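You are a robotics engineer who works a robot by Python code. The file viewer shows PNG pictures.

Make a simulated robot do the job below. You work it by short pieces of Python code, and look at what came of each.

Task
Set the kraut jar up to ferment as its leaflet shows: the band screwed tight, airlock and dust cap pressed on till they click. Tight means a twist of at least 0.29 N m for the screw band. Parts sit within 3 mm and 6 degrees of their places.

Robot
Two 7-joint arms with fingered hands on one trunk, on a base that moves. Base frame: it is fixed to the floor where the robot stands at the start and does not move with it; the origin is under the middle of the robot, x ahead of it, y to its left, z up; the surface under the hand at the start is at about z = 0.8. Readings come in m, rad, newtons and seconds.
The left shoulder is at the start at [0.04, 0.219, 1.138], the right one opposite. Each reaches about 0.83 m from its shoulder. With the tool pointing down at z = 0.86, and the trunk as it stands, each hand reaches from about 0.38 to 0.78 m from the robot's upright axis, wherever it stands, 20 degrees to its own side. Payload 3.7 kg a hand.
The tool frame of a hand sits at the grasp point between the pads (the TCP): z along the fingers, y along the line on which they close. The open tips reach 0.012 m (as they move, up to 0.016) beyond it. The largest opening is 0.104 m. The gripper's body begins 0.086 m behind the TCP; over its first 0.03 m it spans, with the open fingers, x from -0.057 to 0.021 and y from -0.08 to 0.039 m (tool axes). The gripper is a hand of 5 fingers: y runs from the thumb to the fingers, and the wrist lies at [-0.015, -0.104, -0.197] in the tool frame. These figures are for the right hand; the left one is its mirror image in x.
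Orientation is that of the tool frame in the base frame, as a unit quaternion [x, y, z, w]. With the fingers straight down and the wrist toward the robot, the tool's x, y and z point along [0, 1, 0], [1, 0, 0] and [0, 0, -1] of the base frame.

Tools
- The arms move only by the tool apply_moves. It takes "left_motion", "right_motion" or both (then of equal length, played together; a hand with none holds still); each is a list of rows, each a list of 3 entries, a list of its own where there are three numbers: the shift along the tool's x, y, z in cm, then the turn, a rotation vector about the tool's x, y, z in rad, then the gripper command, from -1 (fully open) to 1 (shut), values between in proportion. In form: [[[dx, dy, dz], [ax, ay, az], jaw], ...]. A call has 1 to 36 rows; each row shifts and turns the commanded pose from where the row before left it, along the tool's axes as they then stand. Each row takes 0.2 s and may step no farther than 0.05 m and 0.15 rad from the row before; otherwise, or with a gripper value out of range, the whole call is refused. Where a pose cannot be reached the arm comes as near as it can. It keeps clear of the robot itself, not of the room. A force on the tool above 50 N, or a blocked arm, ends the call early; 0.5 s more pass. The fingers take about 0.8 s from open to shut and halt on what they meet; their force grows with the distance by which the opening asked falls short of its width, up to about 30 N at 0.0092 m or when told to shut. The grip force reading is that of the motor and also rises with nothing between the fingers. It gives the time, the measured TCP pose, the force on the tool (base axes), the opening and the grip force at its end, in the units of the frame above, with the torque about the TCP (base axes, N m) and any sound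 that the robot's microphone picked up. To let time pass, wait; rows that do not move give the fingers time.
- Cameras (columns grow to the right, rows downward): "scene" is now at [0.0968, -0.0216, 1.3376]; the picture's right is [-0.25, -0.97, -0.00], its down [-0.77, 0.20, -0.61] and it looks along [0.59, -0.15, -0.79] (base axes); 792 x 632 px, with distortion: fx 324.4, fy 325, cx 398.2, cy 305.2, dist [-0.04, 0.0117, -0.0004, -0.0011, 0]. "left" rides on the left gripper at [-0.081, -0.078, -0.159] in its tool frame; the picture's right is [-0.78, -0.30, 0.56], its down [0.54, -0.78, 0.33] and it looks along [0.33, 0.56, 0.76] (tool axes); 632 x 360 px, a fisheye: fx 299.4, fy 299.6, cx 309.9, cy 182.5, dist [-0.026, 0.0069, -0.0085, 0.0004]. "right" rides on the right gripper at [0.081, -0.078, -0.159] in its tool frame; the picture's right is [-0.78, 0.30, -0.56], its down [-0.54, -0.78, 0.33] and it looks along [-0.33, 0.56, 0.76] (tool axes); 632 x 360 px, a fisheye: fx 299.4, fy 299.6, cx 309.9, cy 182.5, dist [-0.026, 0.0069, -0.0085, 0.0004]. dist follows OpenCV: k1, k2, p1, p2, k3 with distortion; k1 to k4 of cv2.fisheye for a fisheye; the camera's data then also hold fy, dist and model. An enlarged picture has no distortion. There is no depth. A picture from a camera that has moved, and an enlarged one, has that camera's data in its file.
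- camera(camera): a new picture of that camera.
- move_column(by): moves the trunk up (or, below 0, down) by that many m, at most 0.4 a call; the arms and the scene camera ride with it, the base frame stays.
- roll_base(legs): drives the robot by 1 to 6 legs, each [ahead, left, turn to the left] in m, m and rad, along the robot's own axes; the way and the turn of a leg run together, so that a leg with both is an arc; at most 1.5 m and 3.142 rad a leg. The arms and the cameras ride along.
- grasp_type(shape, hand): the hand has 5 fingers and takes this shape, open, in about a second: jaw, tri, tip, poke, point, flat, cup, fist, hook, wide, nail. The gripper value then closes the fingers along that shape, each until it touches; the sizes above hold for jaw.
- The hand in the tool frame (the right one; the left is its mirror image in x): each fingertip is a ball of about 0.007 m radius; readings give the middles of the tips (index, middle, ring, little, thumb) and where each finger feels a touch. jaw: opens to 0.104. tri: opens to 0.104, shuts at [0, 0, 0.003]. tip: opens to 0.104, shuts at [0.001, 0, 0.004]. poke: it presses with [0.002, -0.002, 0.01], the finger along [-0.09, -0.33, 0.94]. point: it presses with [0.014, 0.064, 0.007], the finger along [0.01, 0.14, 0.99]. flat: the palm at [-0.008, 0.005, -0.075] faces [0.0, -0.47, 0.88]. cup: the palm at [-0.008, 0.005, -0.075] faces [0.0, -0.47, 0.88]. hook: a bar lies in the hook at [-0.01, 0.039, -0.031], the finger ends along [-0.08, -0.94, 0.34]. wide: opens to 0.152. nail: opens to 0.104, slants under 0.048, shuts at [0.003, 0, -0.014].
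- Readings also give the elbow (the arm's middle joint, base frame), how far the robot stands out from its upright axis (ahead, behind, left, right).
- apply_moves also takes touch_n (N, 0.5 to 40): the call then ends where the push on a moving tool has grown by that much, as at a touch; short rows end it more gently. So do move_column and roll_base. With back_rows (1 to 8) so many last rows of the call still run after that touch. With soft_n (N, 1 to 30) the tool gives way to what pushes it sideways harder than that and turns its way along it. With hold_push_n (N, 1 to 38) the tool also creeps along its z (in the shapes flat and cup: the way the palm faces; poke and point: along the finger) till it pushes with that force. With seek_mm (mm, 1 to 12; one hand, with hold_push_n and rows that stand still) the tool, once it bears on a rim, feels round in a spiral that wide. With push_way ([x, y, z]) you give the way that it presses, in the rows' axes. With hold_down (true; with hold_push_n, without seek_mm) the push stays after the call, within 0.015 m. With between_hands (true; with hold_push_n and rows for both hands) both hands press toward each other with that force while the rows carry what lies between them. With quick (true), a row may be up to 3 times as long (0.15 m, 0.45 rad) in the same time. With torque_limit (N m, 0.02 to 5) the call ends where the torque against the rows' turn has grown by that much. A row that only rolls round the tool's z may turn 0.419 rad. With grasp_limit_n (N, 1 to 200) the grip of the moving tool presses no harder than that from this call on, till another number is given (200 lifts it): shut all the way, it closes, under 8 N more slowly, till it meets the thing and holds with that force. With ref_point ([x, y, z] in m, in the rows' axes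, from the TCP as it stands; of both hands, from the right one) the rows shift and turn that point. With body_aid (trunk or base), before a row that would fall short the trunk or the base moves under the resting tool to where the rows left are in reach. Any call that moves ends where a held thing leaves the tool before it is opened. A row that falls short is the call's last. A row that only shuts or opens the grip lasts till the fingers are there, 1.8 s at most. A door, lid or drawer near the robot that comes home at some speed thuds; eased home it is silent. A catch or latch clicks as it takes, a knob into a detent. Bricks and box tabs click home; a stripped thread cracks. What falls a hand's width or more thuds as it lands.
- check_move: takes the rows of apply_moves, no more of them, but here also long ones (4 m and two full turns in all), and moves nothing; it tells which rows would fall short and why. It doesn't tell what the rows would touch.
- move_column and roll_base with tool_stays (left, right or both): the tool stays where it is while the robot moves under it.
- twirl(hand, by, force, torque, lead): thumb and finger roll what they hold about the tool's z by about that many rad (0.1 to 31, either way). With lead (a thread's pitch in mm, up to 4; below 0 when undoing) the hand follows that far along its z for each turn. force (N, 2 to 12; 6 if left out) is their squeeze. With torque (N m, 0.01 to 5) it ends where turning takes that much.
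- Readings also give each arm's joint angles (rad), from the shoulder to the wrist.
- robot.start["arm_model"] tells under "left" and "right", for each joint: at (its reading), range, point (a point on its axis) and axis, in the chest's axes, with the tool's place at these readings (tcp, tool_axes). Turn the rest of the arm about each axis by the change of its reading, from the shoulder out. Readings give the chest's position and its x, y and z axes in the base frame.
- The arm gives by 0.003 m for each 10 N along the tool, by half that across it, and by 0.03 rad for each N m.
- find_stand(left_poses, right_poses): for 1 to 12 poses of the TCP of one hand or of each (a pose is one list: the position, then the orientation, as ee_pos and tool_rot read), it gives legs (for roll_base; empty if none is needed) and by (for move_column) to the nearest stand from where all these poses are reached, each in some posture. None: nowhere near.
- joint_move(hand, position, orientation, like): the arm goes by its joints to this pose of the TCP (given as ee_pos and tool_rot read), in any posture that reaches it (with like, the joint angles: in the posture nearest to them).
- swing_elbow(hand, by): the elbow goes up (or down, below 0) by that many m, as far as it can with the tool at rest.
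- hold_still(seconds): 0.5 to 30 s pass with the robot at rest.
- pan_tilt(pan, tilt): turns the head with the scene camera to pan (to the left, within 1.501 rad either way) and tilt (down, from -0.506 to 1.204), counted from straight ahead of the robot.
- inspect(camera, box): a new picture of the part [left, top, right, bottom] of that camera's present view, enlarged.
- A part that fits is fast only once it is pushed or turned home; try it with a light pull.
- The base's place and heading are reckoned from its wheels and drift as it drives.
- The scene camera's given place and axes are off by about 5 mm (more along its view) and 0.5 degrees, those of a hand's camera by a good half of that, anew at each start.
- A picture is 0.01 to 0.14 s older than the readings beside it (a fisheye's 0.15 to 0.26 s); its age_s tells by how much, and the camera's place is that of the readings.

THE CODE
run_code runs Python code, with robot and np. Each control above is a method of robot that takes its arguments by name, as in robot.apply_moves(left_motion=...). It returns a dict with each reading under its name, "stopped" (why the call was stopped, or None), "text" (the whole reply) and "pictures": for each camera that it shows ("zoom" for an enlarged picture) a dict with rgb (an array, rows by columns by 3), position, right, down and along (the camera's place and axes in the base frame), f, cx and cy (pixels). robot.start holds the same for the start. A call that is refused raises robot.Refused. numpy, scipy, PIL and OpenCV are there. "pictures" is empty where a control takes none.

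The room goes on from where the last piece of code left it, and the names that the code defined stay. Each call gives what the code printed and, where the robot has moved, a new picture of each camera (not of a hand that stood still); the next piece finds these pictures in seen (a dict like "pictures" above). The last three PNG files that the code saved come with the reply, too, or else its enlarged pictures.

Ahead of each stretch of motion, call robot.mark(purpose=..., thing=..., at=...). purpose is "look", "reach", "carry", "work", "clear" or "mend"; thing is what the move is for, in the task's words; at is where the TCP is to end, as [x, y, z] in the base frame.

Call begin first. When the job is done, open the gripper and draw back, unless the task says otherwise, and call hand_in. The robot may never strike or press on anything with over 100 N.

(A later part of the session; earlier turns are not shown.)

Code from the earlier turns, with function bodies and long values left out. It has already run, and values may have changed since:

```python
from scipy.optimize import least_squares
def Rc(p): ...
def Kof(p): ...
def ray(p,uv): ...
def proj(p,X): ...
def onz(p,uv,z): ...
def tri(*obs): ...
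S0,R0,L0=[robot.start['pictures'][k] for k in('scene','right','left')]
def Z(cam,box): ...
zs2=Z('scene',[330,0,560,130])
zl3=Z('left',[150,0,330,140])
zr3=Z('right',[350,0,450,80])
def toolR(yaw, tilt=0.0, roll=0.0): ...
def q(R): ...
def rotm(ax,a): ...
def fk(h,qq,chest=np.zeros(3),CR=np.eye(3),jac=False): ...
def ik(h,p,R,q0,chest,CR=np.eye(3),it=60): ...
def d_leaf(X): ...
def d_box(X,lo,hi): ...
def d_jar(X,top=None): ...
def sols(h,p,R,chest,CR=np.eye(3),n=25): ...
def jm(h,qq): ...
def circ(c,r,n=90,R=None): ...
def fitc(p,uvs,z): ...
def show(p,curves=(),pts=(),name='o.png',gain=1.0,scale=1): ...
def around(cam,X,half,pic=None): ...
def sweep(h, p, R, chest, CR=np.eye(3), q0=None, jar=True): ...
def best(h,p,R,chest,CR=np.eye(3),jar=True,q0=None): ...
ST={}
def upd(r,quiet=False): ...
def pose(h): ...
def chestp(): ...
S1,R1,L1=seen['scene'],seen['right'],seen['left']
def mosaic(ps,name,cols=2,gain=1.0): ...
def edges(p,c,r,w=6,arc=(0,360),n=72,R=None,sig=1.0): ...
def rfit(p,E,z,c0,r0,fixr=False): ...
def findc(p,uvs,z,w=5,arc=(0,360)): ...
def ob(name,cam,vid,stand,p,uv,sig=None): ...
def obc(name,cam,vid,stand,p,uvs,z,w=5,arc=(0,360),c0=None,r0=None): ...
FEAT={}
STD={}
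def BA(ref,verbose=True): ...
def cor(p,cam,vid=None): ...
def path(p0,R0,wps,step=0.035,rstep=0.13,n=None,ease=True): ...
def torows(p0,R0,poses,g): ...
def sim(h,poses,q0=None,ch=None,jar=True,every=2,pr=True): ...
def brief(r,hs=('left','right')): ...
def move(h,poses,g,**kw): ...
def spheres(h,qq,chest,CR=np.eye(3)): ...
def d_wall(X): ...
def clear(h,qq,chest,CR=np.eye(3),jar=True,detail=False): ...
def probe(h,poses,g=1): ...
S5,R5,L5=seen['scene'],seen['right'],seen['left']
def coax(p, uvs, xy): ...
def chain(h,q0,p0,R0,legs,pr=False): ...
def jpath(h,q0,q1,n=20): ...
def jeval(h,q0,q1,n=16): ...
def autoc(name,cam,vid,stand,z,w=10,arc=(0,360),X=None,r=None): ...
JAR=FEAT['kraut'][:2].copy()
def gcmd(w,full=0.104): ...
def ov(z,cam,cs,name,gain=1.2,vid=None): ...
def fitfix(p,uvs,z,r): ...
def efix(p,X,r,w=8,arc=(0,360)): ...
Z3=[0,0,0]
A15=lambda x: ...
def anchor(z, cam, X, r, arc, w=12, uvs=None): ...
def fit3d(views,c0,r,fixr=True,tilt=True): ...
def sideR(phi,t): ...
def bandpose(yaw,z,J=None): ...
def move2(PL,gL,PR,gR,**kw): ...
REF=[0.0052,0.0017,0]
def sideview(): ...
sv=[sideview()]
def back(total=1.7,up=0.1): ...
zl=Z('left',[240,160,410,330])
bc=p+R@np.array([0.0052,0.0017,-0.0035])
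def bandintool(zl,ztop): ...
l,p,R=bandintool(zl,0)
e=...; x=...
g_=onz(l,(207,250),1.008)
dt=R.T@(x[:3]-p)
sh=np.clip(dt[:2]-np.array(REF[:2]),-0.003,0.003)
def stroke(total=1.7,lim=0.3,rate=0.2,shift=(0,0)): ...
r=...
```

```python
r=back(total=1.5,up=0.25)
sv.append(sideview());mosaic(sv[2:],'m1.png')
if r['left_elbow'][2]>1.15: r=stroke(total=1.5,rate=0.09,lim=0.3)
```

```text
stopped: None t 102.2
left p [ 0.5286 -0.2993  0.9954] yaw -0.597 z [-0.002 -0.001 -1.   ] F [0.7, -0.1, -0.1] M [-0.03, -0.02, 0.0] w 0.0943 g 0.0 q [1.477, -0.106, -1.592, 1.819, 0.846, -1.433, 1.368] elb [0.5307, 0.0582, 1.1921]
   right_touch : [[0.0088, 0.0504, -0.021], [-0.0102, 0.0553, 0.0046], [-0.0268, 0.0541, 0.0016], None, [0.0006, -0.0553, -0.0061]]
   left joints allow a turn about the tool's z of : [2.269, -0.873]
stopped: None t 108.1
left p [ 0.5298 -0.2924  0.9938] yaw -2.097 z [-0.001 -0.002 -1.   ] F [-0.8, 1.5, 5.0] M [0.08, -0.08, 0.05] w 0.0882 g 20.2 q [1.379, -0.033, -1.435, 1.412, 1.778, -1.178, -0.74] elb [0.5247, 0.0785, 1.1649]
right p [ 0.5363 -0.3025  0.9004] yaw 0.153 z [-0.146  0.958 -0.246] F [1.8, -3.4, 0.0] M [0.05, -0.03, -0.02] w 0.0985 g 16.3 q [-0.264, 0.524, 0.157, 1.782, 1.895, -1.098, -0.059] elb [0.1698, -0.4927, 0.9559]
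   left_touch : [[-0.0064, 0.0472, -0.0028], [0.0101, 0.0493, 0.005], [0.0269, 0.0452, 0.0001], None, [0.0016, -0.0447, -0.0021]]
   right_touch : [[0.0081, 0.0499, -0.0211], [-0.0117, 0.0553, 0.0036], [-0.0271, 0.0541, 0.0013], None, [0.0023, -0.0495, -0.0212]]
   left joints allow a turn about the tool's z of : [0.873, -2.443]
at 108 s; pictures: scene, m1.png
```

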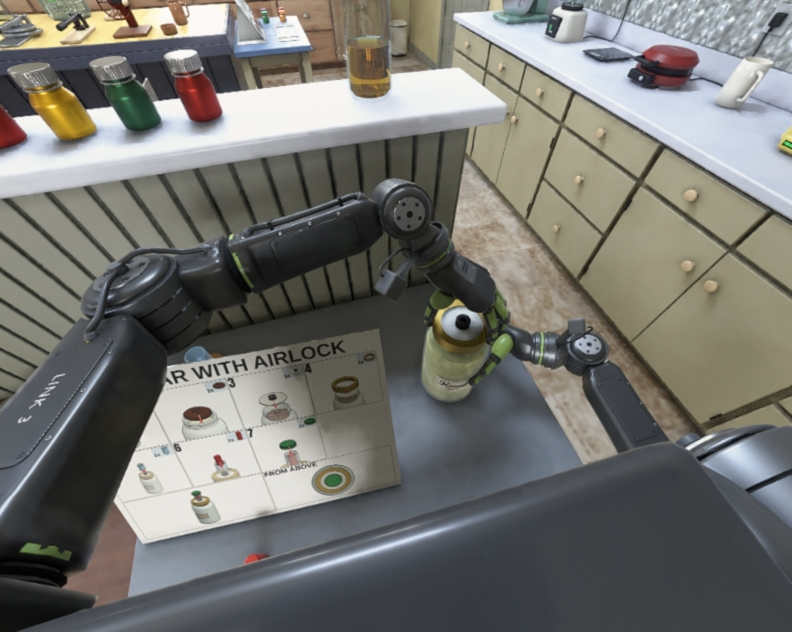

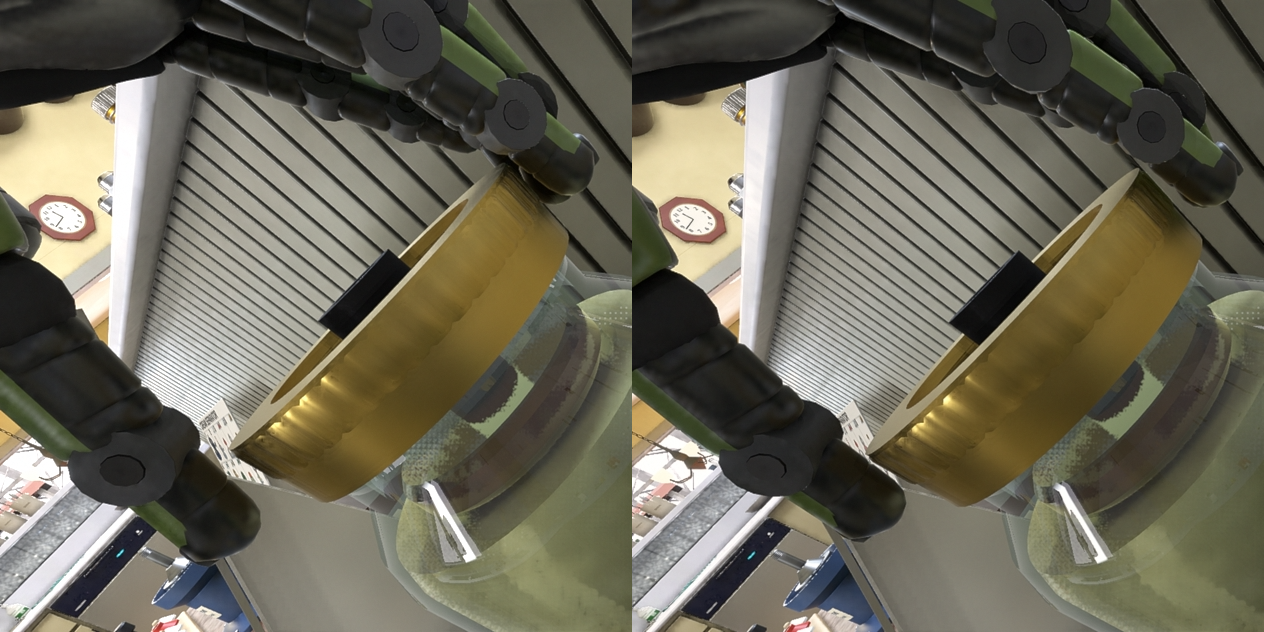

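```python
r=back(total=1.5,up=0.35)
sv.append(sideview());zl=Z('left',[240,160,410,330]);mosaic(sv[3:]+[zl],'m1.png',cols=3)
if r['left_elbow'][2]>1.15: r=stroke(total=1.5,rate=0.08,lim=0.3)
```

```text
stopped: None t 110.4
left p [ 0.5295 -0.2998  0.9959] yaw -0.603 z [ 0.003 -0.001 -1.   ] F [0.6, -0.2, 0.3] M [-0.02, -0.01, -0.02] w 0.099 g 0.2 q [1.52, -0.103, -1.623, 1.82, 0.873, -1.395, 1.393] elb [0.5319, 0.0552, 1.207]
   right_touch : [[0.0077, 0.0504, -0.0213], [-0.0109, 0.055, 0.0034], [-0.0272, 0.0538, 0.0017], None, [0.0018, -0.0507, -0.021]]
   left joints allow a turn about the tool's z of : [2.269, -0.873]
stopped: None t 115.9
left p [ 0.5302 -0.292   0.9939] yaw -2.095 z [ 0.003 -0.003 -1.   ] F [1.9, 0.4, 4.2] M [-0.08, 0.03, 0.06] w 0.0914 g 20.1 q [1.4, -0.028, -1.457, 1.415, 1.801, -1.155, -0.744] elb [0.5309, 0.082, 1.171]
right p [ 0.5358 -0.3026  0.9003] yaw 0.156 z [-0.149  0.958 -0.245] F [0.7, -4.0, 0.6] M [0.05, -0.05, 0.06] w 0.098 g 15.7 q [-0.264, 0.524, 0.157, 1.782, 1.897, -1.101, -0.061] elb [0.1669, -0.4942, 0.9563]
   left_touch : [[-0.0064, 0.0488, -0.0052], [0.0108, 0.0496, 0.0035], [0.0259, 0.0453, 0.0004], None, [0.0001, -0.0445, -0.0028]]
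   right_touch : [[0.0077, 0.0504, -0.021], [-0.011, 0.0552, 0.0034], [-0.027, 0.0531, 0.0012], None, [0.001, -0.0554, -0.0045]]
   left joints allow a turn about the tool's z of : [0.873, -2.443]
at 116 s; pictures: scene, left, m1.png
```

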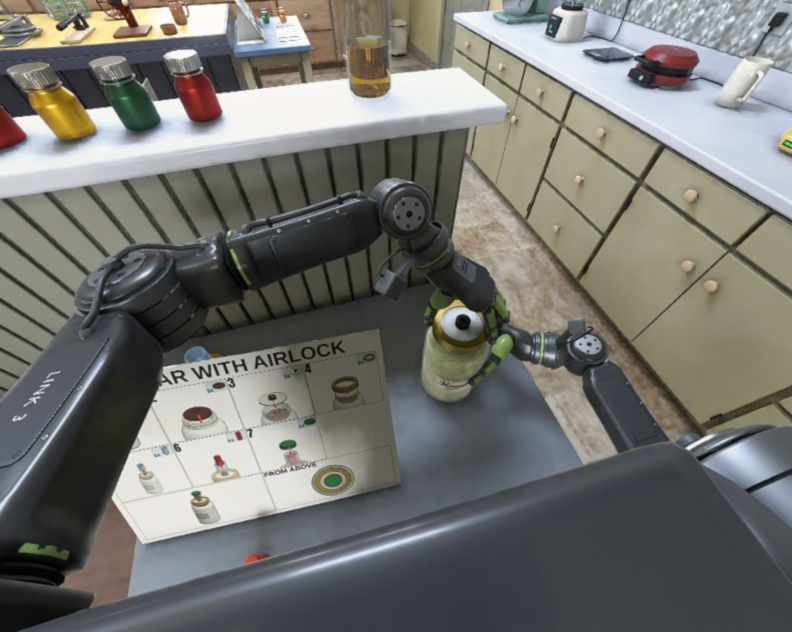

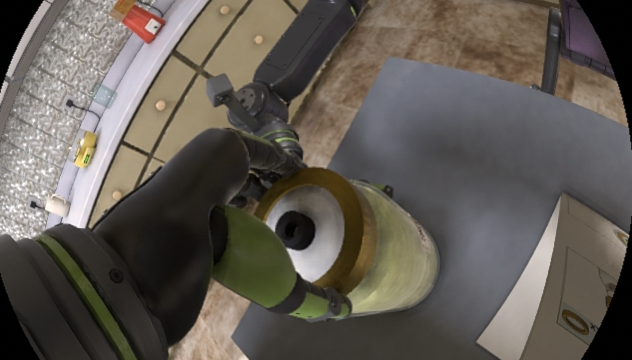

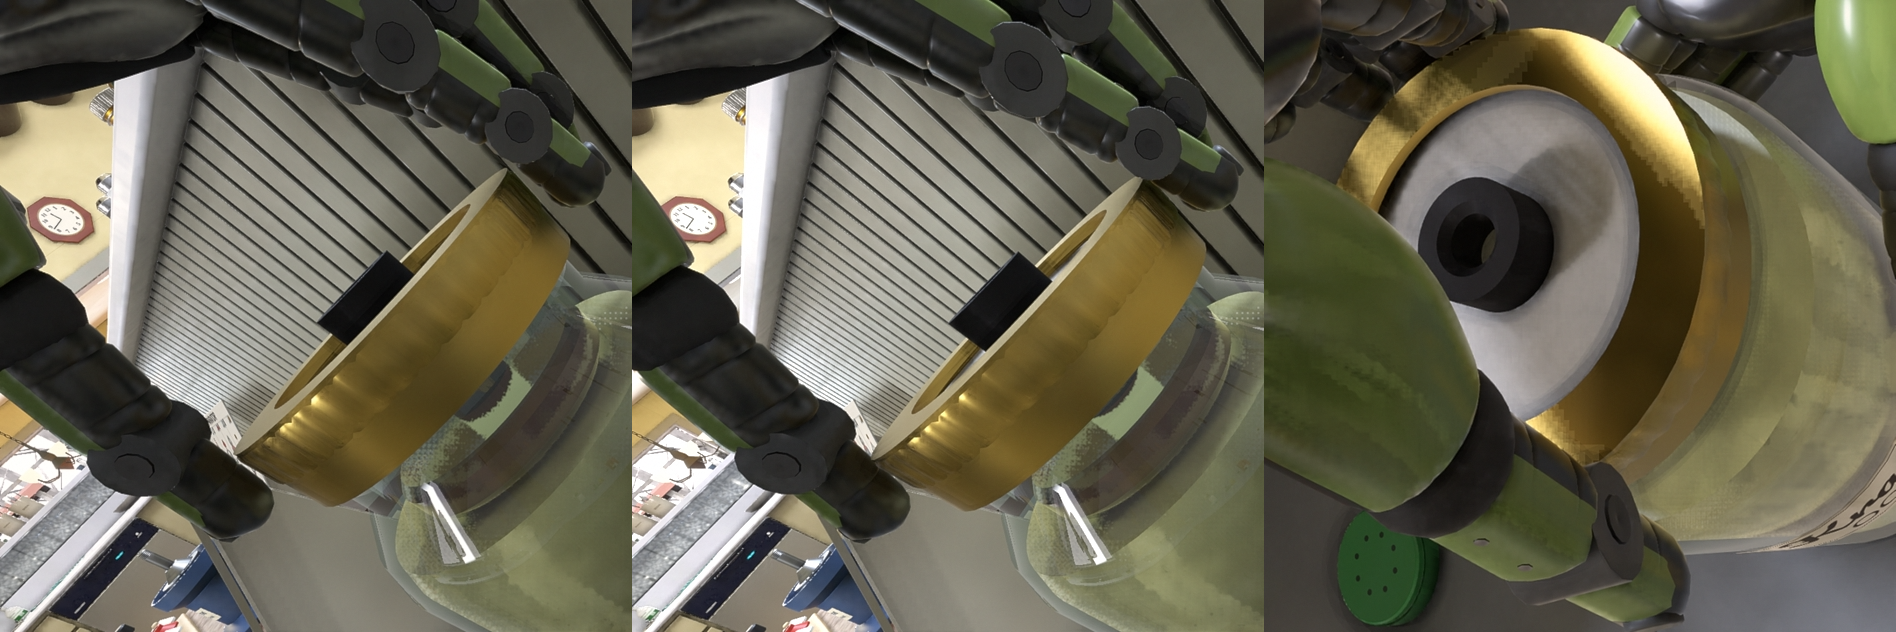

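```python
r=back(total=1.4,up=0.3)
sv.append(sideview());zl=Z('left',[240,160,410,330]);mosaic(sv[4:]+[zl],'m1.png',cols=3)
if r['left_elbow'][2]>1.15: r=stroke(total=1.4,rate=0.06,lim=0.3)
```

```text
stopped: None t 118.2
left p [ 0.5287 -0.2991  0.9958] yaw -0.693 z [-0.    -0.004 -1.   ] F [0.2, -0.2, -0.3] M [0.0, 0.02, 0.0] w 0.0947 g 0.1 q [1.487, -0.072, -1.592, 1.833, 0.869, -1.356, 1.276] elb [0.5369, 0.0659, 1.1934]
   right_touch : [[0.0078, 0.0509, -0.0206], [-0.011, 0.0555, 0.0037], [-0.0269, 0.0543, 0.0021], None, [0.001, -0.0557, -0.0052]]
   left joints allow a turn about the tool's z of : [2.269, -1.047]
stopped: stopped in row 10 (left hand): the torque grew by the amount asked; the commanded pose is now the measured one t 122.2
left p [ 0.527  -0.2953  0.9936] yaw -1.146 z [ 0.005 -0.003 -1.   ] F [-1.5, -0.9, 1.6] M [-0.15, -0.06, 0.25] w 0.09 g 19.9 q [1.48, 0.03, -1.58, 1.803, 1.061, -1.066, 0.733] elb [0.5356, 0.0998, 1.1914]
right p [ 0.535  -0.303   0.8994] yaw 0.156 z [-0.149  0.958 -0.245] F [0.0, -1.3, -0.1] M [0.04, -0.05, 0.07] w 0.0986 g 16.0 q [-0.262, 0.525, 0.159, 1.784, 1.899, -1.103, -0.058] elb [0.1669, -0.4919, 0.9516]
   left_touch : [[-0.006, 0.0485, -0.0036], [0.0104, 0.0496, 0.0038], [0.0245, 0.0454, 0.0003], None, [0.0, -0.0445, 0.0007]]
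   right_touch : [[0.0078, 0.0515, -0.0201], [-0.0121, 0.0551, 0.0047], [-0.0272, 0.054, 0.0022], None, [0.0026, -0.0501, -0.0208]]
   left joints allow a turn about the tool's z of : [1.745, -1.396]
   stopped in row 10 (left hand) : the torque grew by the amount asked; the commanded pose is now the measured one
at 122 s; pictures: scene, left, m1.png
```

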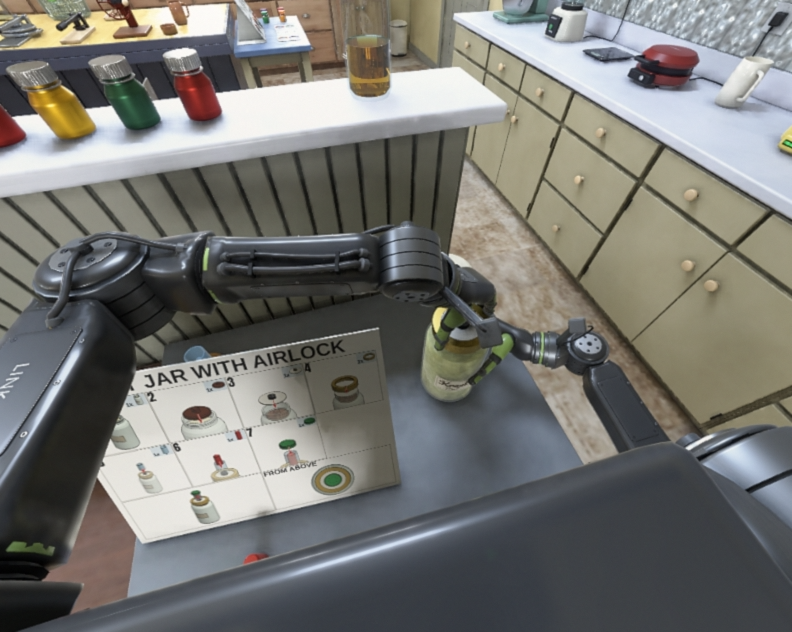

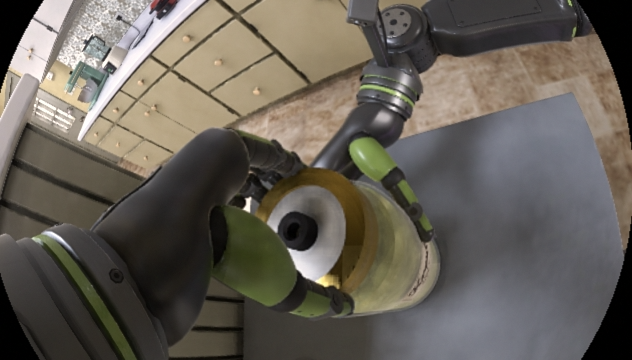

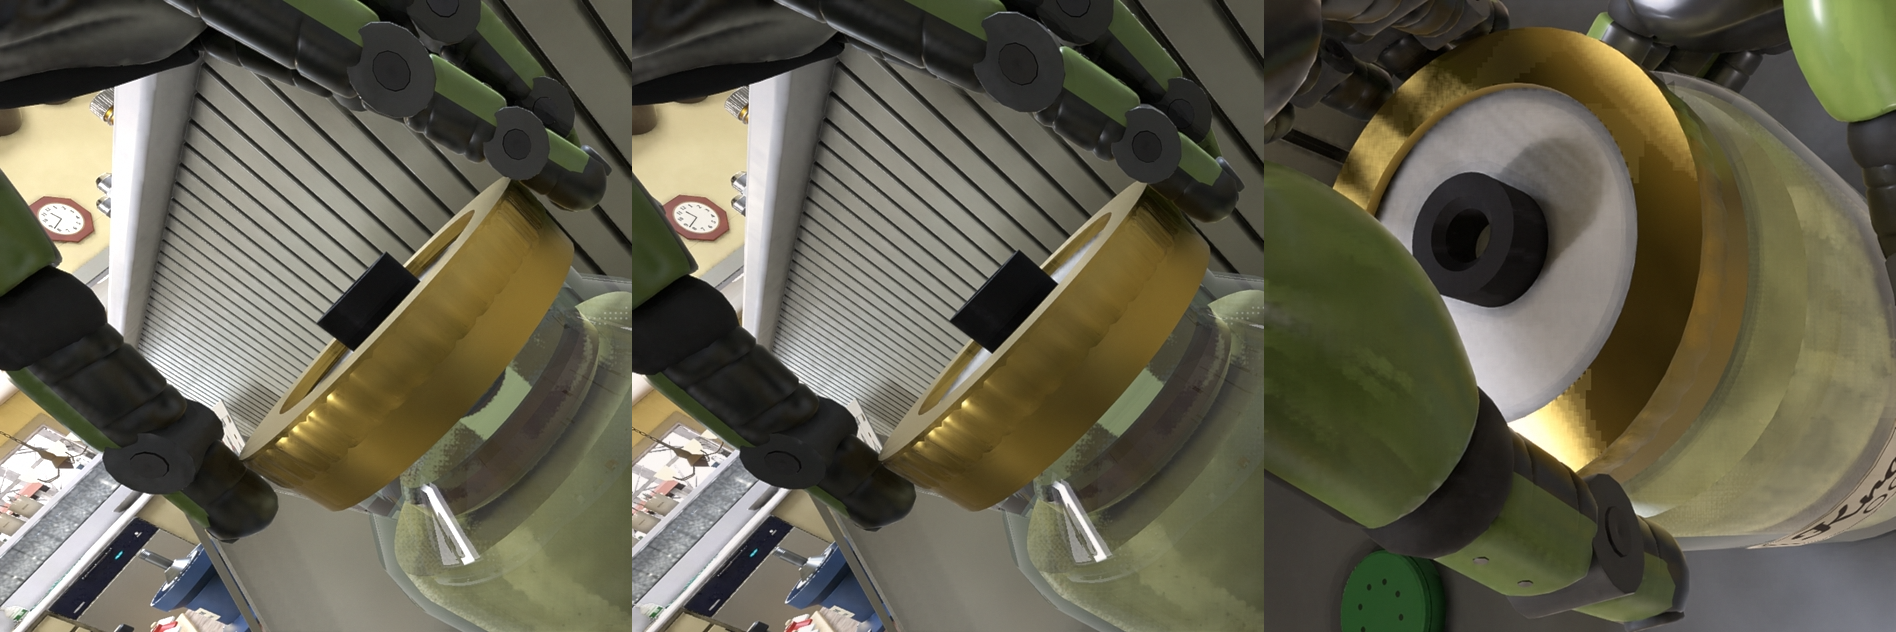

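```python
rows=[[Z3,[0,0,0.012],1]]*20
r=upd(robot.apply_moves(left_motion=rows,ref_point=REF,torque_limit=0.2),True);brief(r)
```

```text
stopped: stopped in row 4 (left hand): the torque grew by the amount asked; the commanded pose is now the measured one t 123.3
left p [ 0.527  -0.2954  0.9933] yaw -1.156 z [ 0.003 -0.004 -1.   ] F [-1.1, -0.6, 0.4] M [-0.08, -0.01, 0.31] w 0.0885 g 19.7 q [1.477, 0.033, -1.58, 1.801, 1.063, -1.058, 0.717] elb [0.5377, 0.1006, 1.1923]
right p [ 0.5352 -0.3029  0.8992] yaw 0.149 z [-0.142  0.959 -0.246] F [-1.7, -0.4, -0.1] M [0.04, -0.07, -0.32] w 0.0986 g 15.6 q [-0.267, 0.522, 0.161, 1.789, 1.895, -1.093, -0.056] elb [0.1687, -0.4899, 0.953]
   left_touch : [[-0.0059, 0.0471, -0.0027], [0.011, 0.0471, 0.0036], [0.0249, 0.0445, -0.0006], None, [0.0003, -0.0445, 0.0003]]
   right_touch : [[0.0073, 0.0513, -0.0216], [-0.0109, 0.0561, 0.0042], [-0.0273, 0.0539, 0.0025], None, [0.0024, -0.0502, -0.0201]]
   left joints allow a turn about the tool's z of : [1.745, -1.396]
   stopped in row 4 (left hand) : the torque grew by the amount asked; the commanded pose is now the measured one
at 123 s; pictures: scene
```

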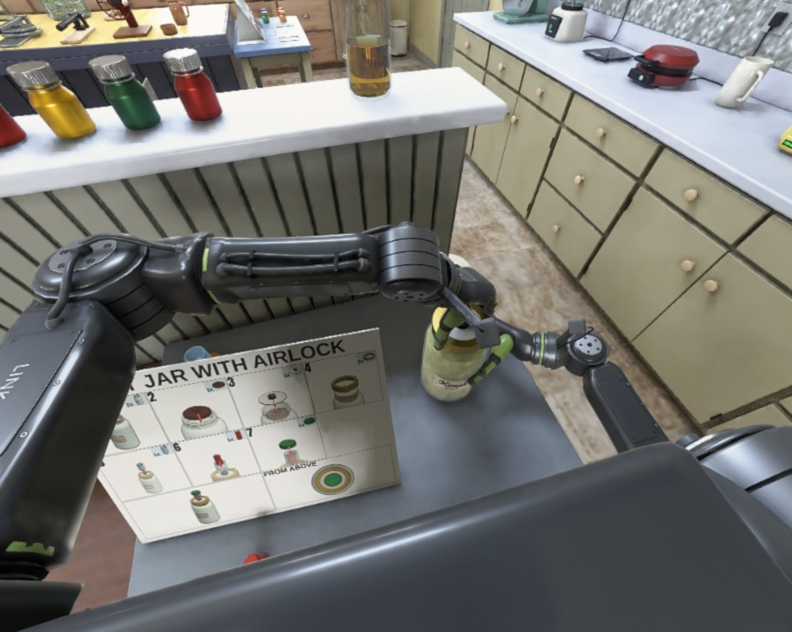

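```python
rows=[[Z3,[0,0,0.006],1]]*3+[[Z3,Z3,1]]*2
r=upd(robot.apply_moves(left_motion=rows,ref_point=REF,torque_limit=0.25),True);brief(r)
```

```text
stopped: None t 124.3
left p [ 0.5273 -0.2951  0.9932] yaw -1.168 z [ 0.006 -0.007 -1.   ] F [-0.8, -1.1, 0.8] M [-0.05, 0.01, 0.44] w 0.0884 g 20.3 q [1.477, 0.037, -1.578, 1.799, 1.072, -1.049, 0.7] elb [0.535, 0.1026, 1.1885]
right p [ 0.5355 -0.3028  0.8992] yaw 0.143 z [-0.136  0.96  -0.245] F [0.5, -0.5, -0.6] M [-0.02, -0.14, -0.35] w 0.0986 g 16.2 q [-0.271, 0.52, 0.162, 1.791, 1.894, -1.089, -0.056] elb [0.166, -0.4873, 0.9503]
   left_mean force : [-0.83, -0.88, 0.02]
   left_touch : [[-0.0059, 0.047, -0.0033], [0.0107, 0.0482, 0.0041], [0.0243, 0.0444, 0.0001], None, [0.001, -0.0446, 0.0001]]
   right_mean force : [-0.98, -0.22, 0.14]
   right_touch : [[0.0085, 0.0512, -0.0204], [-0.0111, 0.0557, 0.004], [-0.0265, 0.0541, 0.0018], None, [0.0017, -0.0503, -0.0201]]
   left joints allow a turn about the tool's z of : [1.745, -1.571]
at 124 s; pictures: scene
```

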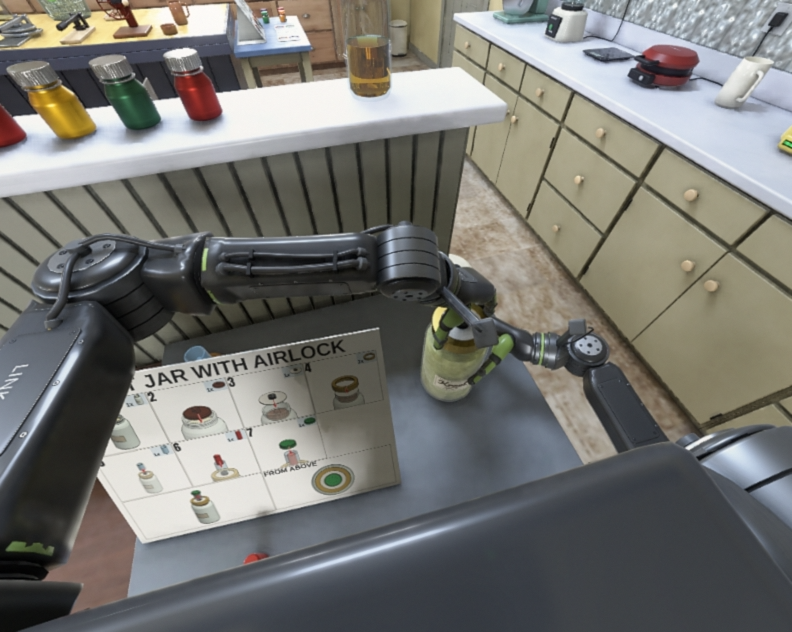

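```python
def cs_(p,cam,vid,stand):
    z=cor(p,cam,vid)
    if stand in STD: z['position']=z['position']+[STD[stand][0],STD[stand][1],0]
    return z
s0,s1,s5,l1,l5,l0=cs_(S0,'scene',0,0),cs_(S1,'scene',1,1),cs_(S5,'scene',5,2),cs_(L1,'left',1,1),cs_(L5,'left',5,2),cs_(L0,'left',0,0)
print('leaf TL',tri((s0,(130,228)),(s1,(77,301)),(s5,(39,388)),(l1,(197,322))))
print('leaf BL',onz(s5,(142,544),0.802),'BR',onz(s5,(402,485),0.802))
obs=[(s5,[(20,187),(150,169),(300,149),(450,128)]),(s1,[(20,148),(200,124),(400,97)]),(cs_(zl3,'left',0,0),[(290,266),(68,517),(425,112)]),(l5,[(205,65),(160,150),(135,210)]),(cs_(zs2,'scene',0,0),[(400,207),(130,230)]),(cs_(zr3,'right',0,0),[(160,118)])]
def f(x): return [(lambda X:(X[0]-(x[0]-0.057*X[1]))/np.hypot(1,(X[0]-p_['position'][0])/(X[2]-p_['position'][2])))(onz(p_,uv,x[1])) for p_,uvs in obs for uv in uvs]
so=least_squares(f,[0.73,1.19],loss='soft_l1',f_scale=0.003);print(so.x,so.fun.round(3))
im=robot.camera(camera='scene')['pictures']['scene']
ys=np.linspace(-0.42,0.4,60)
show(l5,[np.c_[so.x[0]-0.057*ys,ys,0*ys+so.x[1]],np.c_[0.772-0.057*ys,ys,0*ys+0.798],np.c_[0*ys+0.513,ys,0*ys+1.063]],name='a.png',scale=1.5)
```

```text
leaf TL (array([0.5223, 0.2604, 1.0638]), [0.0005, 0.0008, 0.0004, 0.0007])
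leaf BL [0.3714 0.2665 0.802 ] BR [ 0.3584 -0.1539  0.802 ]
[0.7511 1.1972] [ 0.004  0.002 -0.001 -0.001 -0.003 -0.002 -0.    -0.001 -0.001 -0.001 -0.004  0.006  0.012  0.001  0.     0.   ]
at 124 s; pictures: a.png
```

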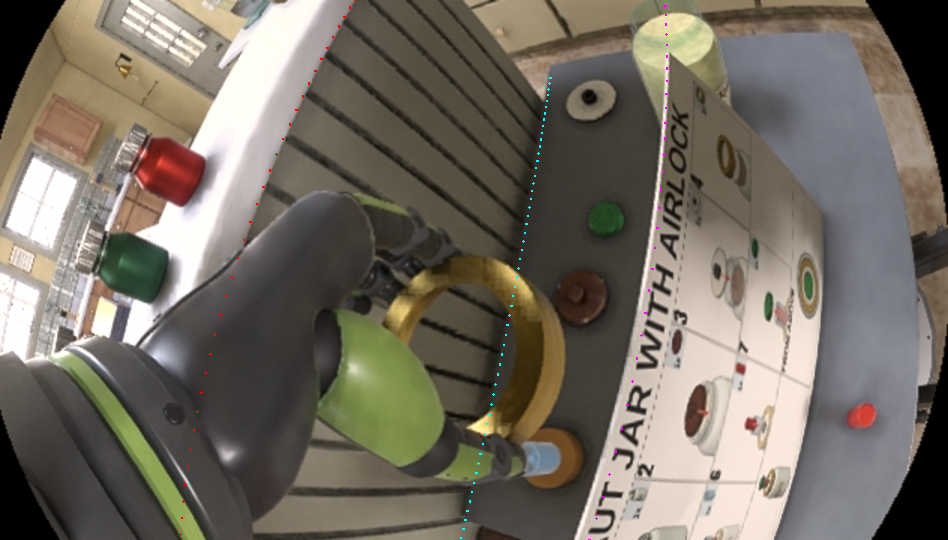

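```python
def d_leaf(X):
    Y=X.copy();Y[:,0]-=0.022*(X[:,1]+0.16)
    LB=np.array([0.358,0.8]);LT=np.array([0.514,1.065]);v=LT-LB
    s=np.clip(((Y[:,[0,2]]-LB)@v)/(v@v),0,1);cc=LB+s[:,None]*v
    dy=np.maximum(0,np.maximum(-0.162-X[:,1],X[:,1]-0.267))
    d=np.sqrt(((Y[:,[0,2]]-cc)**2).sum(1)+dy**2)
    return np.minimum(d,d_box(X,[0.5,0.03,0.8],[0.56,0.07,0.98]))
def clear(h,qq,chest,CR=np.eye(3),jar=True,detail=False):
    S=spheres(h,qq,chest,CR);X=S[:,:3];r=S[:,3];k=S[:,4]
    Xc=(X-chest)@CR;Xw=X+np.c_[0.057*X[:,1],0*r,0*r]
    chd=np.minimum(d_box(Xc,[-0.1,-0.15,-0.16],[0.11,0.15,0.06]),d_box(Xc,[-0.15,-0.12,-0.26],[0.05,0.12,-0.1]))
    D=dict(leaf=(d_leaf(X)-r).min(),wall=(d_box(Xw,[0.77,-0.4,0],[1,2,1.2])-r).min(),top=(d_box(Xw,[0.745,-0.43,1.19],[1,2,1.235])-r).min(),bott=(d_box(Xw,[0.77,-0.3,1.23],[1,2,1.5])-r).min(),
      table=(X[:,2]-0.8-r)[k<3].min(),chest=(chd-r)[k>0].min(),head=(np.linalg.norm(Xc-[0.02,0,0.22],axis=1)-0.11-r).min())
    if jar: D['jar']=(d_jar(X)-r)[k<(3 if jar==True else 2)].min()
    if detail: return {a:round(float(b),3) for a,b in D.items()}
    return min(D.values())
def chain(h,q0,p0,R0,legs):
    c,CR=chestp();out=[];qq=np.array(q0);p,R=p0,R0
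    for nm,wps,jar in legs:
        P=path(p,R,wps);qs=sim(h,P,qq,jar=jar,pr=False);ds=[clear(h,x,c,CR,jar,True) for x in qs]
        ok=all(np.linalg.norm(fk(h,x,c,CR)[0]-pp[0])<0.002 for x,pp in zip(qs,P))
        mn={k:min(d[k] for d in ds) for k in ds[0]};qq=qs[-1];p,R=P[-1]
        out.append((nm,ok,qq.round(2).tolist(),fk(h,qq,c,CR)[2][3].round(2).tolist(),float(round(min(jm(h,x) for x in qs),2)),float(round(max(x[5] for x in qs),2)),{a:b for a,b in mn.items() if b<0.045}))
    return out
A=FEAT['air'];C=FEAT['cap'];F=FEAT['float'];p,R=pose('left');c,CR=chestp()
def Lplan(ya,yj,yf,yc):
    Ra,Rj,Rf,Rc_=toolR(ya),toolR(yj),toolR(yf),toolR(yc)
    return [('air',[(p+[0,0,0.05],R),([0.6,-0.15,1.11],toolR(-1.3)),([0.635,0.08,1.06],Ra),([A[0],A[1],0.94],Ra),([A[0],A[1],0.875],Ra)],2),
    ('tojar',[([A[0],A[1],0.93],Ra),([0.635,0.08,1.06],Ra),([0.60,-0.15,1.12],Rj),([*JAR,1.11],Rj),([*JAR,1.06],Rj)],2),
    ('float',[([*JAR,1.12],Rj),([0.45,-0.15,1.13],toolR(-1.6)),([0.38,0.02,1.06],toolR(yf+0.3)),([F[0]+0.02,F[1],0.93],Rf),([F[0],F[1],0.84],Rf)],2),
    ('tojar',[([F[0]+0.02,F[1],0.93],Rf),([0.38,0.02,1.08],toolR(yf+0.3)),([0.45,-0.15,1.15],toolR(-1.6)),([*JAR,1.13],Rj),([*JAR,1.07],Rj)],2),
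    ('cap',[([*JAR,1.11],Rj),([0.63,-0.18,1.08],Rc_),([C[0],C[1],0.92],Rc_),([C[0],C[1],0.812],Rc_)],True)]
for o in chain('left',ST['left_joint angles'],p,R,Lplan(-1.55,-1.5,-2.3,-1.5)): print(o)
```

```text
('air', True, [1.05, 0.98, -1.26, 1.34, 1.97, -1.21, -1.4], [0.39, 0.36, 1.13], 0.43, -1.07, {'leaf': 0.023, 'wall': 0.042, 'top': 0.021})
('tojar', True, [1.58, 0.03, -1.47, 1.66, 1.5, -1.03, 0.15], [0.54, 0.1, 1.23], 0.42, -1.03, {'leaf': 0.023, 'wall': 0.042, 'top': 0.022})
('float', False, [0.71, 1.28, -1.54, 2.43, 1.43, -1.0, -1.32], [0.29, 0.41, 1.14], 0.02, -1.0, {'chest': 0.037})
('tojar', False, [1.62, 0.03, -1.47, 1.65, 1.54, -1.03, 0.15], [0.54, 0.1, 1.24], 0.02, -1.03, {'chest': 0.038})
('cap', True, [1.1, 0.36, -1.53, 1.32, 1.58, -0.8, -0.71], [0.49, 0.2, 1.08], 0.43, -0.8, {'leaf': -0.041})
at 124 s; pictures: none, as the robot has not moved
```

```python
def swing(h,qq,zt):
    c,CR=chestp();qq=np.array(qq,float);p_,R_,P=fk(h,qq,c,CR)
    for i in range(300):
        _,_,P,J=fk(h,qq,c,CR,True)
        if abs(P[3][2]-zt)<0.003: break
        n=np.linalg.svd(J)[2][-1];dz=fk(h,qq+0.01*n,c,CR)[2][3][2]-P[3][2]
        qq,_=ik(h,p_,R_,qq+0.02*n*np.sign(dz*(zt-P[3][2])),c,CR)
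    return qq
def Lplan(ya,yj,yf,yc):
    Ra,Rj,Rf,Rc_=toolR(ya),toolR(yj),toolR(yf),toolR(yc)
    return [('air',[(p+[0,0,0.05],R),([0.6,-0.15,1.11],toolR(-1.3)),([0.64,0.08,1.06],Ra),([A[0],A[1],0.94],Ra),([A[0],A[1],0.875],Ra)],2),
    ('tojar',[([A[0],A[1],0.93],Ra),([0.64,0.08,1.06],Ra),([0.60,-0.15,1.12],Rj),([*JAR,1.11],Rj),([*JAR,1.06],Rj)],2),
    ('float',[([*JAR,1.12],Rj),([0.42,-0.27,1.08],toolR(-1.6)),([0.36,-0.17,0.95],toolR(-2.0)),([F[0]+0.01,F[1]-0.05,0.89],Rf),([F[0],F[1],0.84],Rf)],2),
    ('tojar',[([F[0]+0.01,F[1]-0.05,0.90],Rf),([0.36,-0.17,0.96],toolR(-2.0)),([0.42,-0.27,1.1],toolR(-1.6)),([*JAR,1.13],Rj),([*JAR,1.07],Rj)],2),
    ('cap',[([*JAR,1.11],Rj),([0.63,-0.18,1.08],Rc_),([C[0],C[1],0.92],Rc_),([C[0],C[1],0.812],Rc_)],True)]
for zt in (1.25,1.31):
    qq=swing('left',ST['left_joint angles'],zt);print(zt,qq.round(2))
    for o in chain('left',qq,p,R,Lplan(-1.55,-1.5,-2.3,-1.5)): print('  ',o)
```

```text
1.25 [ 1.66  0.02 -1.75  1.8   1.16 -0.87  0.81]
   ('air', True, [1.2, 1.0, -1.5, 1.34, 2.1, -1.13, -1.44], [0.4, 0.36, 1.16], 0.42, -0.88, {'leaf': 0.023, 'wall': 0.042, 'top': 0.021})
   ('tojar', True, [1.75, 0.03, -1.64, 1.66, 1.65, -0.85, 0.15], [0.53, 0.1, 1.28], 0.44, -0.85, {'leaf': 0.023, 'wall': 0.042, 'top': 0.022})
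   ('float', False, [1.59, 1.11, -2.55, 2.43, 1.5, -0.63, -1.26], [0.37, 0.39, 1.21], 0.02, -0.53, {'chest': -0.004})
   ('tojar', False, [1.77, 0.04, -1.63, 1.65, 1.68, -0.86, 0.14], [0.53, 0.1, 1.28], 0.02, -0.6, {'leaf': 0.044, 'chest': -0.004})
   ('cap', True, [1.2, 0.35, -1.7, 1.32, 1.72, -0.7, -0.72], [0.5, 0.2, 1.11], 0.44, -0.7, {'leaf': -0.02})
1.31 [ 1.87 -0.04 -1.93  1.8   1.23 -0.66  0.93]
   ('air', True, [1.34, 1.0, -1.71, 1.34, 2.21, -1.06, -1.49], [0.4, 0.36, 1.17], 0.37, -0.67, {'leaf': 0.023, 'wall': 0.042, 'top': 0.021})
   ('tojar', True, [1.91, 0.01, -1.8, 1.66, 1.83, -0.68, 0.1], [0.52, 0.09, 1.32], 0.41, -0.68, {'leaf': 0.023, 'wall': 0.042, 'top': 0.022})
   ('float', False, [1.59, 1.11, -2.55, 2.43, 1.5, -0.63, -1.26], [0.37, 0.39, 1.21], 0.02, -0.22, {'chest': -0.004})
   ('tojar', False, [1.77, 0.04, -1.63, 1.65, 1.68, -0.86, 0.14], [0.53, 0.1, 1.28], 0.02, -0.6, {'leaf': 0.044, 'chest': -0.004})
   ('cap', True, [1.2, 0.35, -1.7, 1.32, 1.72, -0.7, -0.72], [0.5, 0.2, 1.11], 0.44, -0.7, {'leaf': -0.02})
at 124 s; pictures: none, as the robot has not moved
```

```python
for bx in (0.10,0.13,0.155,0.182):
    ch=np.array([bx,-0.11,1.218]);print('--',bx)
    for yc in (-1.2,-1.5):
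        ss=[s for s in sweep('left',[C[0],C[1],0.812],toolR(yc),ch,q0=[1.45,0.25,-2.1,1.3,1.9,-0.45,-0.6]) if jm('left',s)>0.2]
        if ss:
            s=max(ss,key=lambda s:clear('left',s,ch));print('cap',yc,s.round(2),fk('left',s,ch)[2][3].round(2),{a:b for a,b in clear('left',s,ch,detail=True).items() if b<0.05})
    for yf in (-1.6,-2.0):
      for X in ([F[0],F[1],0.84],[F[0]+0.05,F[1]-0.05,0.95],[0.41,-0.03,1.03]):
        s,ok=ik('left',np.array(X),toolR(yf),[1.0,1.1,-1.6,2.3,1.4,-0.8,-0.8],ch);print('float',yf,np.round(X,2),ok,s.round(2),{a:b for a,b in clear('left',s,ch,detail=True).items() if b<0.05})
```

```text
-- 0.1
cap -1.2 [ 1.49  0.12 -2.27  1.03  2.52 -0.38 -0.88] [0.45 0.13 1.18] {'leaf': -0.001}
cap -1.5 [ 1.36  0.1  -2.03  0.79  2.47 -0.73 -1.25] [0.45 0.12 1.14] {'leaf': -0.012}
float -1.6 [0.3  0.08 0.84] True [ 0.87  1.38 -1.65  2.37  1.35 -0.62 -0.76] {'leaf': 0.039}
float -1.6 [0.35 0.03 0.95] True [ 1.17  1.23 -1.46  2.45  1.56 -0.92 -0.47] {}
float -1.6 [ 0.41 -0.03  1.03] True [ 1.38  0.92 -1.33  2.28  1.72 -1.1  -0.28] {'leaf': 0.041}
float -2.0 [0.3  0.08 0.84] True [ 0.97  1.26 -1.67  2.28  1.61 -0.86 -1.2 ] {}
float -2.0 [0.35 0.03 0.95] True [ 1.24  1.11 -1.49  2.32  1.82 -1.08 -0.93] {}
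float -2.0 [ 0.41 -0.03  1.03] True [ 1.42  0.83 -1.36  2.12  1.97 -1.23 -0.76] {}
-- 0.13
cap -1.2 [ 1.54  0.15 -2.32  1.21  2.4  -0.27 -0.72] [0.48 0.15 1.19] {'leaf': 0.015}
cap -1.5 [ 1.47  0.14 -2.22  1.03  2.63 -0.56 -1.25] [0.48 0.14 1.17] {'leaf': 0.015}
float -1.6 [0.3  0.08 0.84] True [ 0.82  1.43 -1.69  2.44  1.22 -0.58 -0.7 ] {'leaf': 0.039}
float -1.6 [0.35 0.03 0.95] False [ 1.14  1.28 -1.47  2.49  1.49 -0.9  -0.41] {'leaf': 0.027}
float -1.6 [ 0.41 -0.03  1.03] True [ 1.38  0.95 -1.32  2.39  1.68 -1.08 -0.19] {'leaf': 0.041}
float -2.0 [0.3  0.08 0.84] True [ 0.93  1.31 -1.7   2.36  1.52 -0.82 -1.16] {}
float -2.0 [0.35 0.03 0.95] True [ 1.22  1.15 -1.5   2.43  1.77 -1.06 -0.87] {}
float -2.0 [ 0.41 -0.03  1.03] True [ 1.41  0.86 -1.35  2.24  1.94 -1.2  -0.68] {}
-- 0.155
cap -1.2 [ 1.54  0.2  -2.29  1.34  2.03 -0.23 -0.37] [0.51 0.16 1.2 ] {'leaf': 0.025}
cap -1.5 [ 1.52  0.17 -2.28  1.18  2.64 -0.45 -1.22] [0.51 0.15 1.19] {'leaf': 0.032}
float -1.6 [0.3  0.08 0.84] True [ 0.77  1.47 -1.73  2.49  1.1  -0.55 -0.64] {'leaf': 0.039}
float -1.6 [0.35 0.03 0.95] False [ 1.11  1.34 -1.49  2.49  1.43 -0.88 -0.38] {'leaf': -0.004}
float -1.6 [ 0.41 -0.03  1.03] True [ 1.37  0.97 -1.31  2.48  1.64 -1.08 -0.11] {'leaf': 0.041, 'chest': 0.042}
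float -2.0 [0.3  0.08 0.84] True [ 0.89  1.35 -1.73  2.42  1.43 -0.79 -1.12] {}
float -2.0 [0.35 0.03 0.95] False [ 1.19  1.19 -1.51  2.49  1.71 -1.03 -0.81] {}
float -2.0 [ 0.41 -0.03  1.03] True [ 1.4   0.88 -1.34  2.33  1.91 -1.17 -0.61] {}
-- 0.182
cap -1.2 [ 1.57  0.23 -2.31  1.47  1.61 -0.19  0.06] [0.53 0.17 1.2 ] {'leaf': 0.037}
cap -1.5 [ 1.52  0.22 -2.24  1.33  2.42 -0.39 -1.03] [0.53 0.17 1.19] {'leaf': 0.043}
float -1.6 [0.3  0.08 0.84] False [ 0.71  1.51 -1.78  2.49  0.95 -0.51 -0.57] {'leaf': 0.024}
float -1.6 [0.35 0.03 0.95] False [ 1.08  1.43 -1.52  2.49  1.36 -0.85 -0.36] {'leaf': -0.035}
float -1.6 [ 0.41 -0.03  1.03] False [ 1.36  0.98 -1.31  2.49  1.61 -1.07 -0.03] {'leaf': 0.014, 'chest': 0.039}
float -2.0 [0.3  0.08 0.84] True [ 0.84  1.39 -1.76  2.48  1.32 -0.75 -1.07] {}
float -2.0 [0.35 0.03 0.95] False [ 1.17  1.24 -1.52  2.49  1.65 -1.01 -0.76] {'leaf': 0.02}
float -2.0 [ 0.41 -0.03  1.03] True [ 1.39  0.9  -1.34  2.43  1.88 -1.15 -0.53] {}
at 124 s; pictures: none, as the robot has not moved
```

```python
robot.mark(purpose='clear',thing='screw band',at=[0.527,-0.295,1.05])
rows=[[Z3,[0,0,-0.015],-1],[Z3,Z3,-1],[[0,0,-1.0],Z3,-1],[[0,0,-2.2],Z3,-1],[[0,0,-2.0],Z3,-1]]
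r=upd(robot.apply_moves(left_motion=rows),True);brief(r)
r=upd(robot.grasp_type(shape='tri',hand='left'),True);print(r['left_fingertips'])
c,CR=chestp();p,R=pose('left');Ra=toolR(-1.63)
W1=np.array([0.585,-0.14,1.10]);R1_=toolR(-1.4)
qq=sim('left',path(p,R,[(W1,R1_)]),pr=False)[-1];qW=swing('left',qq,1.335);print(qW.round(2))
jpath('left',np.array(ST['left_joint angles']),qW,8)
legs=[('air',[([0.62,0.05,1.05],Ra),([0.637,0.15,0.98],Ra),([A[0],A[1],0.925],Ra)],2),('down',[([A[0],A[1],0.875],Ra)],2),
('tojar',[([A[0],A[1],0.925],Ra),([0.637,0.15,0.98],Ra),([0.62,0.05,1.06],Ra),([0.59,-0.15,1.12],toolR(-1.55)),([*JAR,1.11],toolR(-1.5)),([*JAR,1.06],toolR(-1.5))],2)]
for o in chain('left',qW,W1,R1_,legs): print(o)
sv.append(sideview());zs=around('scene',[*JAR,0.985],50);mosaic([sv[-1],zs],'m1.png')
```

```text
stopped: None t 125.8
left p [ 0.5282 -0.295   1.0465] yaw -1.168 z [ 0.006 -0.007 -1.   ] F [-0.3, 0.6, 0.3] M [0.01, -0.02, 0.01] w 0.0988 g 0.0 q [1.56, 0.035, -1.485, 1.805, 1.187, -1.124, 0.675] elb [0.5381, 0.1011, 1.2167]
right p [ 0.5355 -0.3028  0.8993] yaw 0.147 z [-0.14   0.959 -0.246] F [-0.6, 0.5, -0.1] M [0.01, -0.06, -0.33] w 0.0987 g 15.9 q [-0.269, 0.522, 0.162, 1.789, 1.894, -1.093, -0.054] elb [0.1665, -0.4921, 0.9506]
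   right_touch : [[0.0079, 0.0511, -0.0211], [-0.0109, 0.0568, 0.0047], [-0.0262, 0.0546, 0.0026], None, [0.002, -0.0498, -0.0198]]
   left joints allow a turn about the tool's z of : [1.745, -1.396]
[[-0.0082, 0.0566, 0.0021], [0.009, 0.0591, 0.0049], [0.0241, -0.0069, -0.0526], [0.0354, -0.0099, -0.0555], [-0.0001, -0.0593, 0.002]]
[ 1.99  0.49 -1.83  1.86  1.99 -0.78 -0.14]
0.0 [ 0.527 -0.293  1.048] elb [0.54 0.1  1.22] {}
0.2 [ 0.544 -0.248  1.047] elb [0.54 0.14 1.25] {'leaf': 0.039}
0.5 [ 0.559 -0.207  1.057] elb [0.53 0.17 1.28] {'leaf': 0.035}
0.8 [ 0.572 -0.171  1.075] elb [0.51 0.21 1.31] {'leaf': 0.058}
1.0 [ 0.585 -0.14   1.1  ] elb [0.49 0.24 1.33] {}
('air', True, [1.5, 1.01, -1.79, 1.37, 2.27, -1.16, -1.5], [0.4, 0.37, 1.2], 0.6, -0.8, {'leaf': 0.034, 'wall': 0.033, 'top': 0.028})
('down', True, [1.4, 0.96, -1.8, 1.3, 2.28, -1.09, -1.59], [0.41, 0.36, 1.18], 0.58, -1.09, {'leaf': 0.028, 'wall': 0.033})
('tojar', True, [2.0, -0.01, -1.89, 1.66, 1.96, -0.59, 0.05], [0.51, 0.09, 1.35], 0.39, -0.59, {'leaf': 0.029, 'wall': 0.033, 'top': 0.027})
at 127 s; pictures: scene, left, m1.png
```

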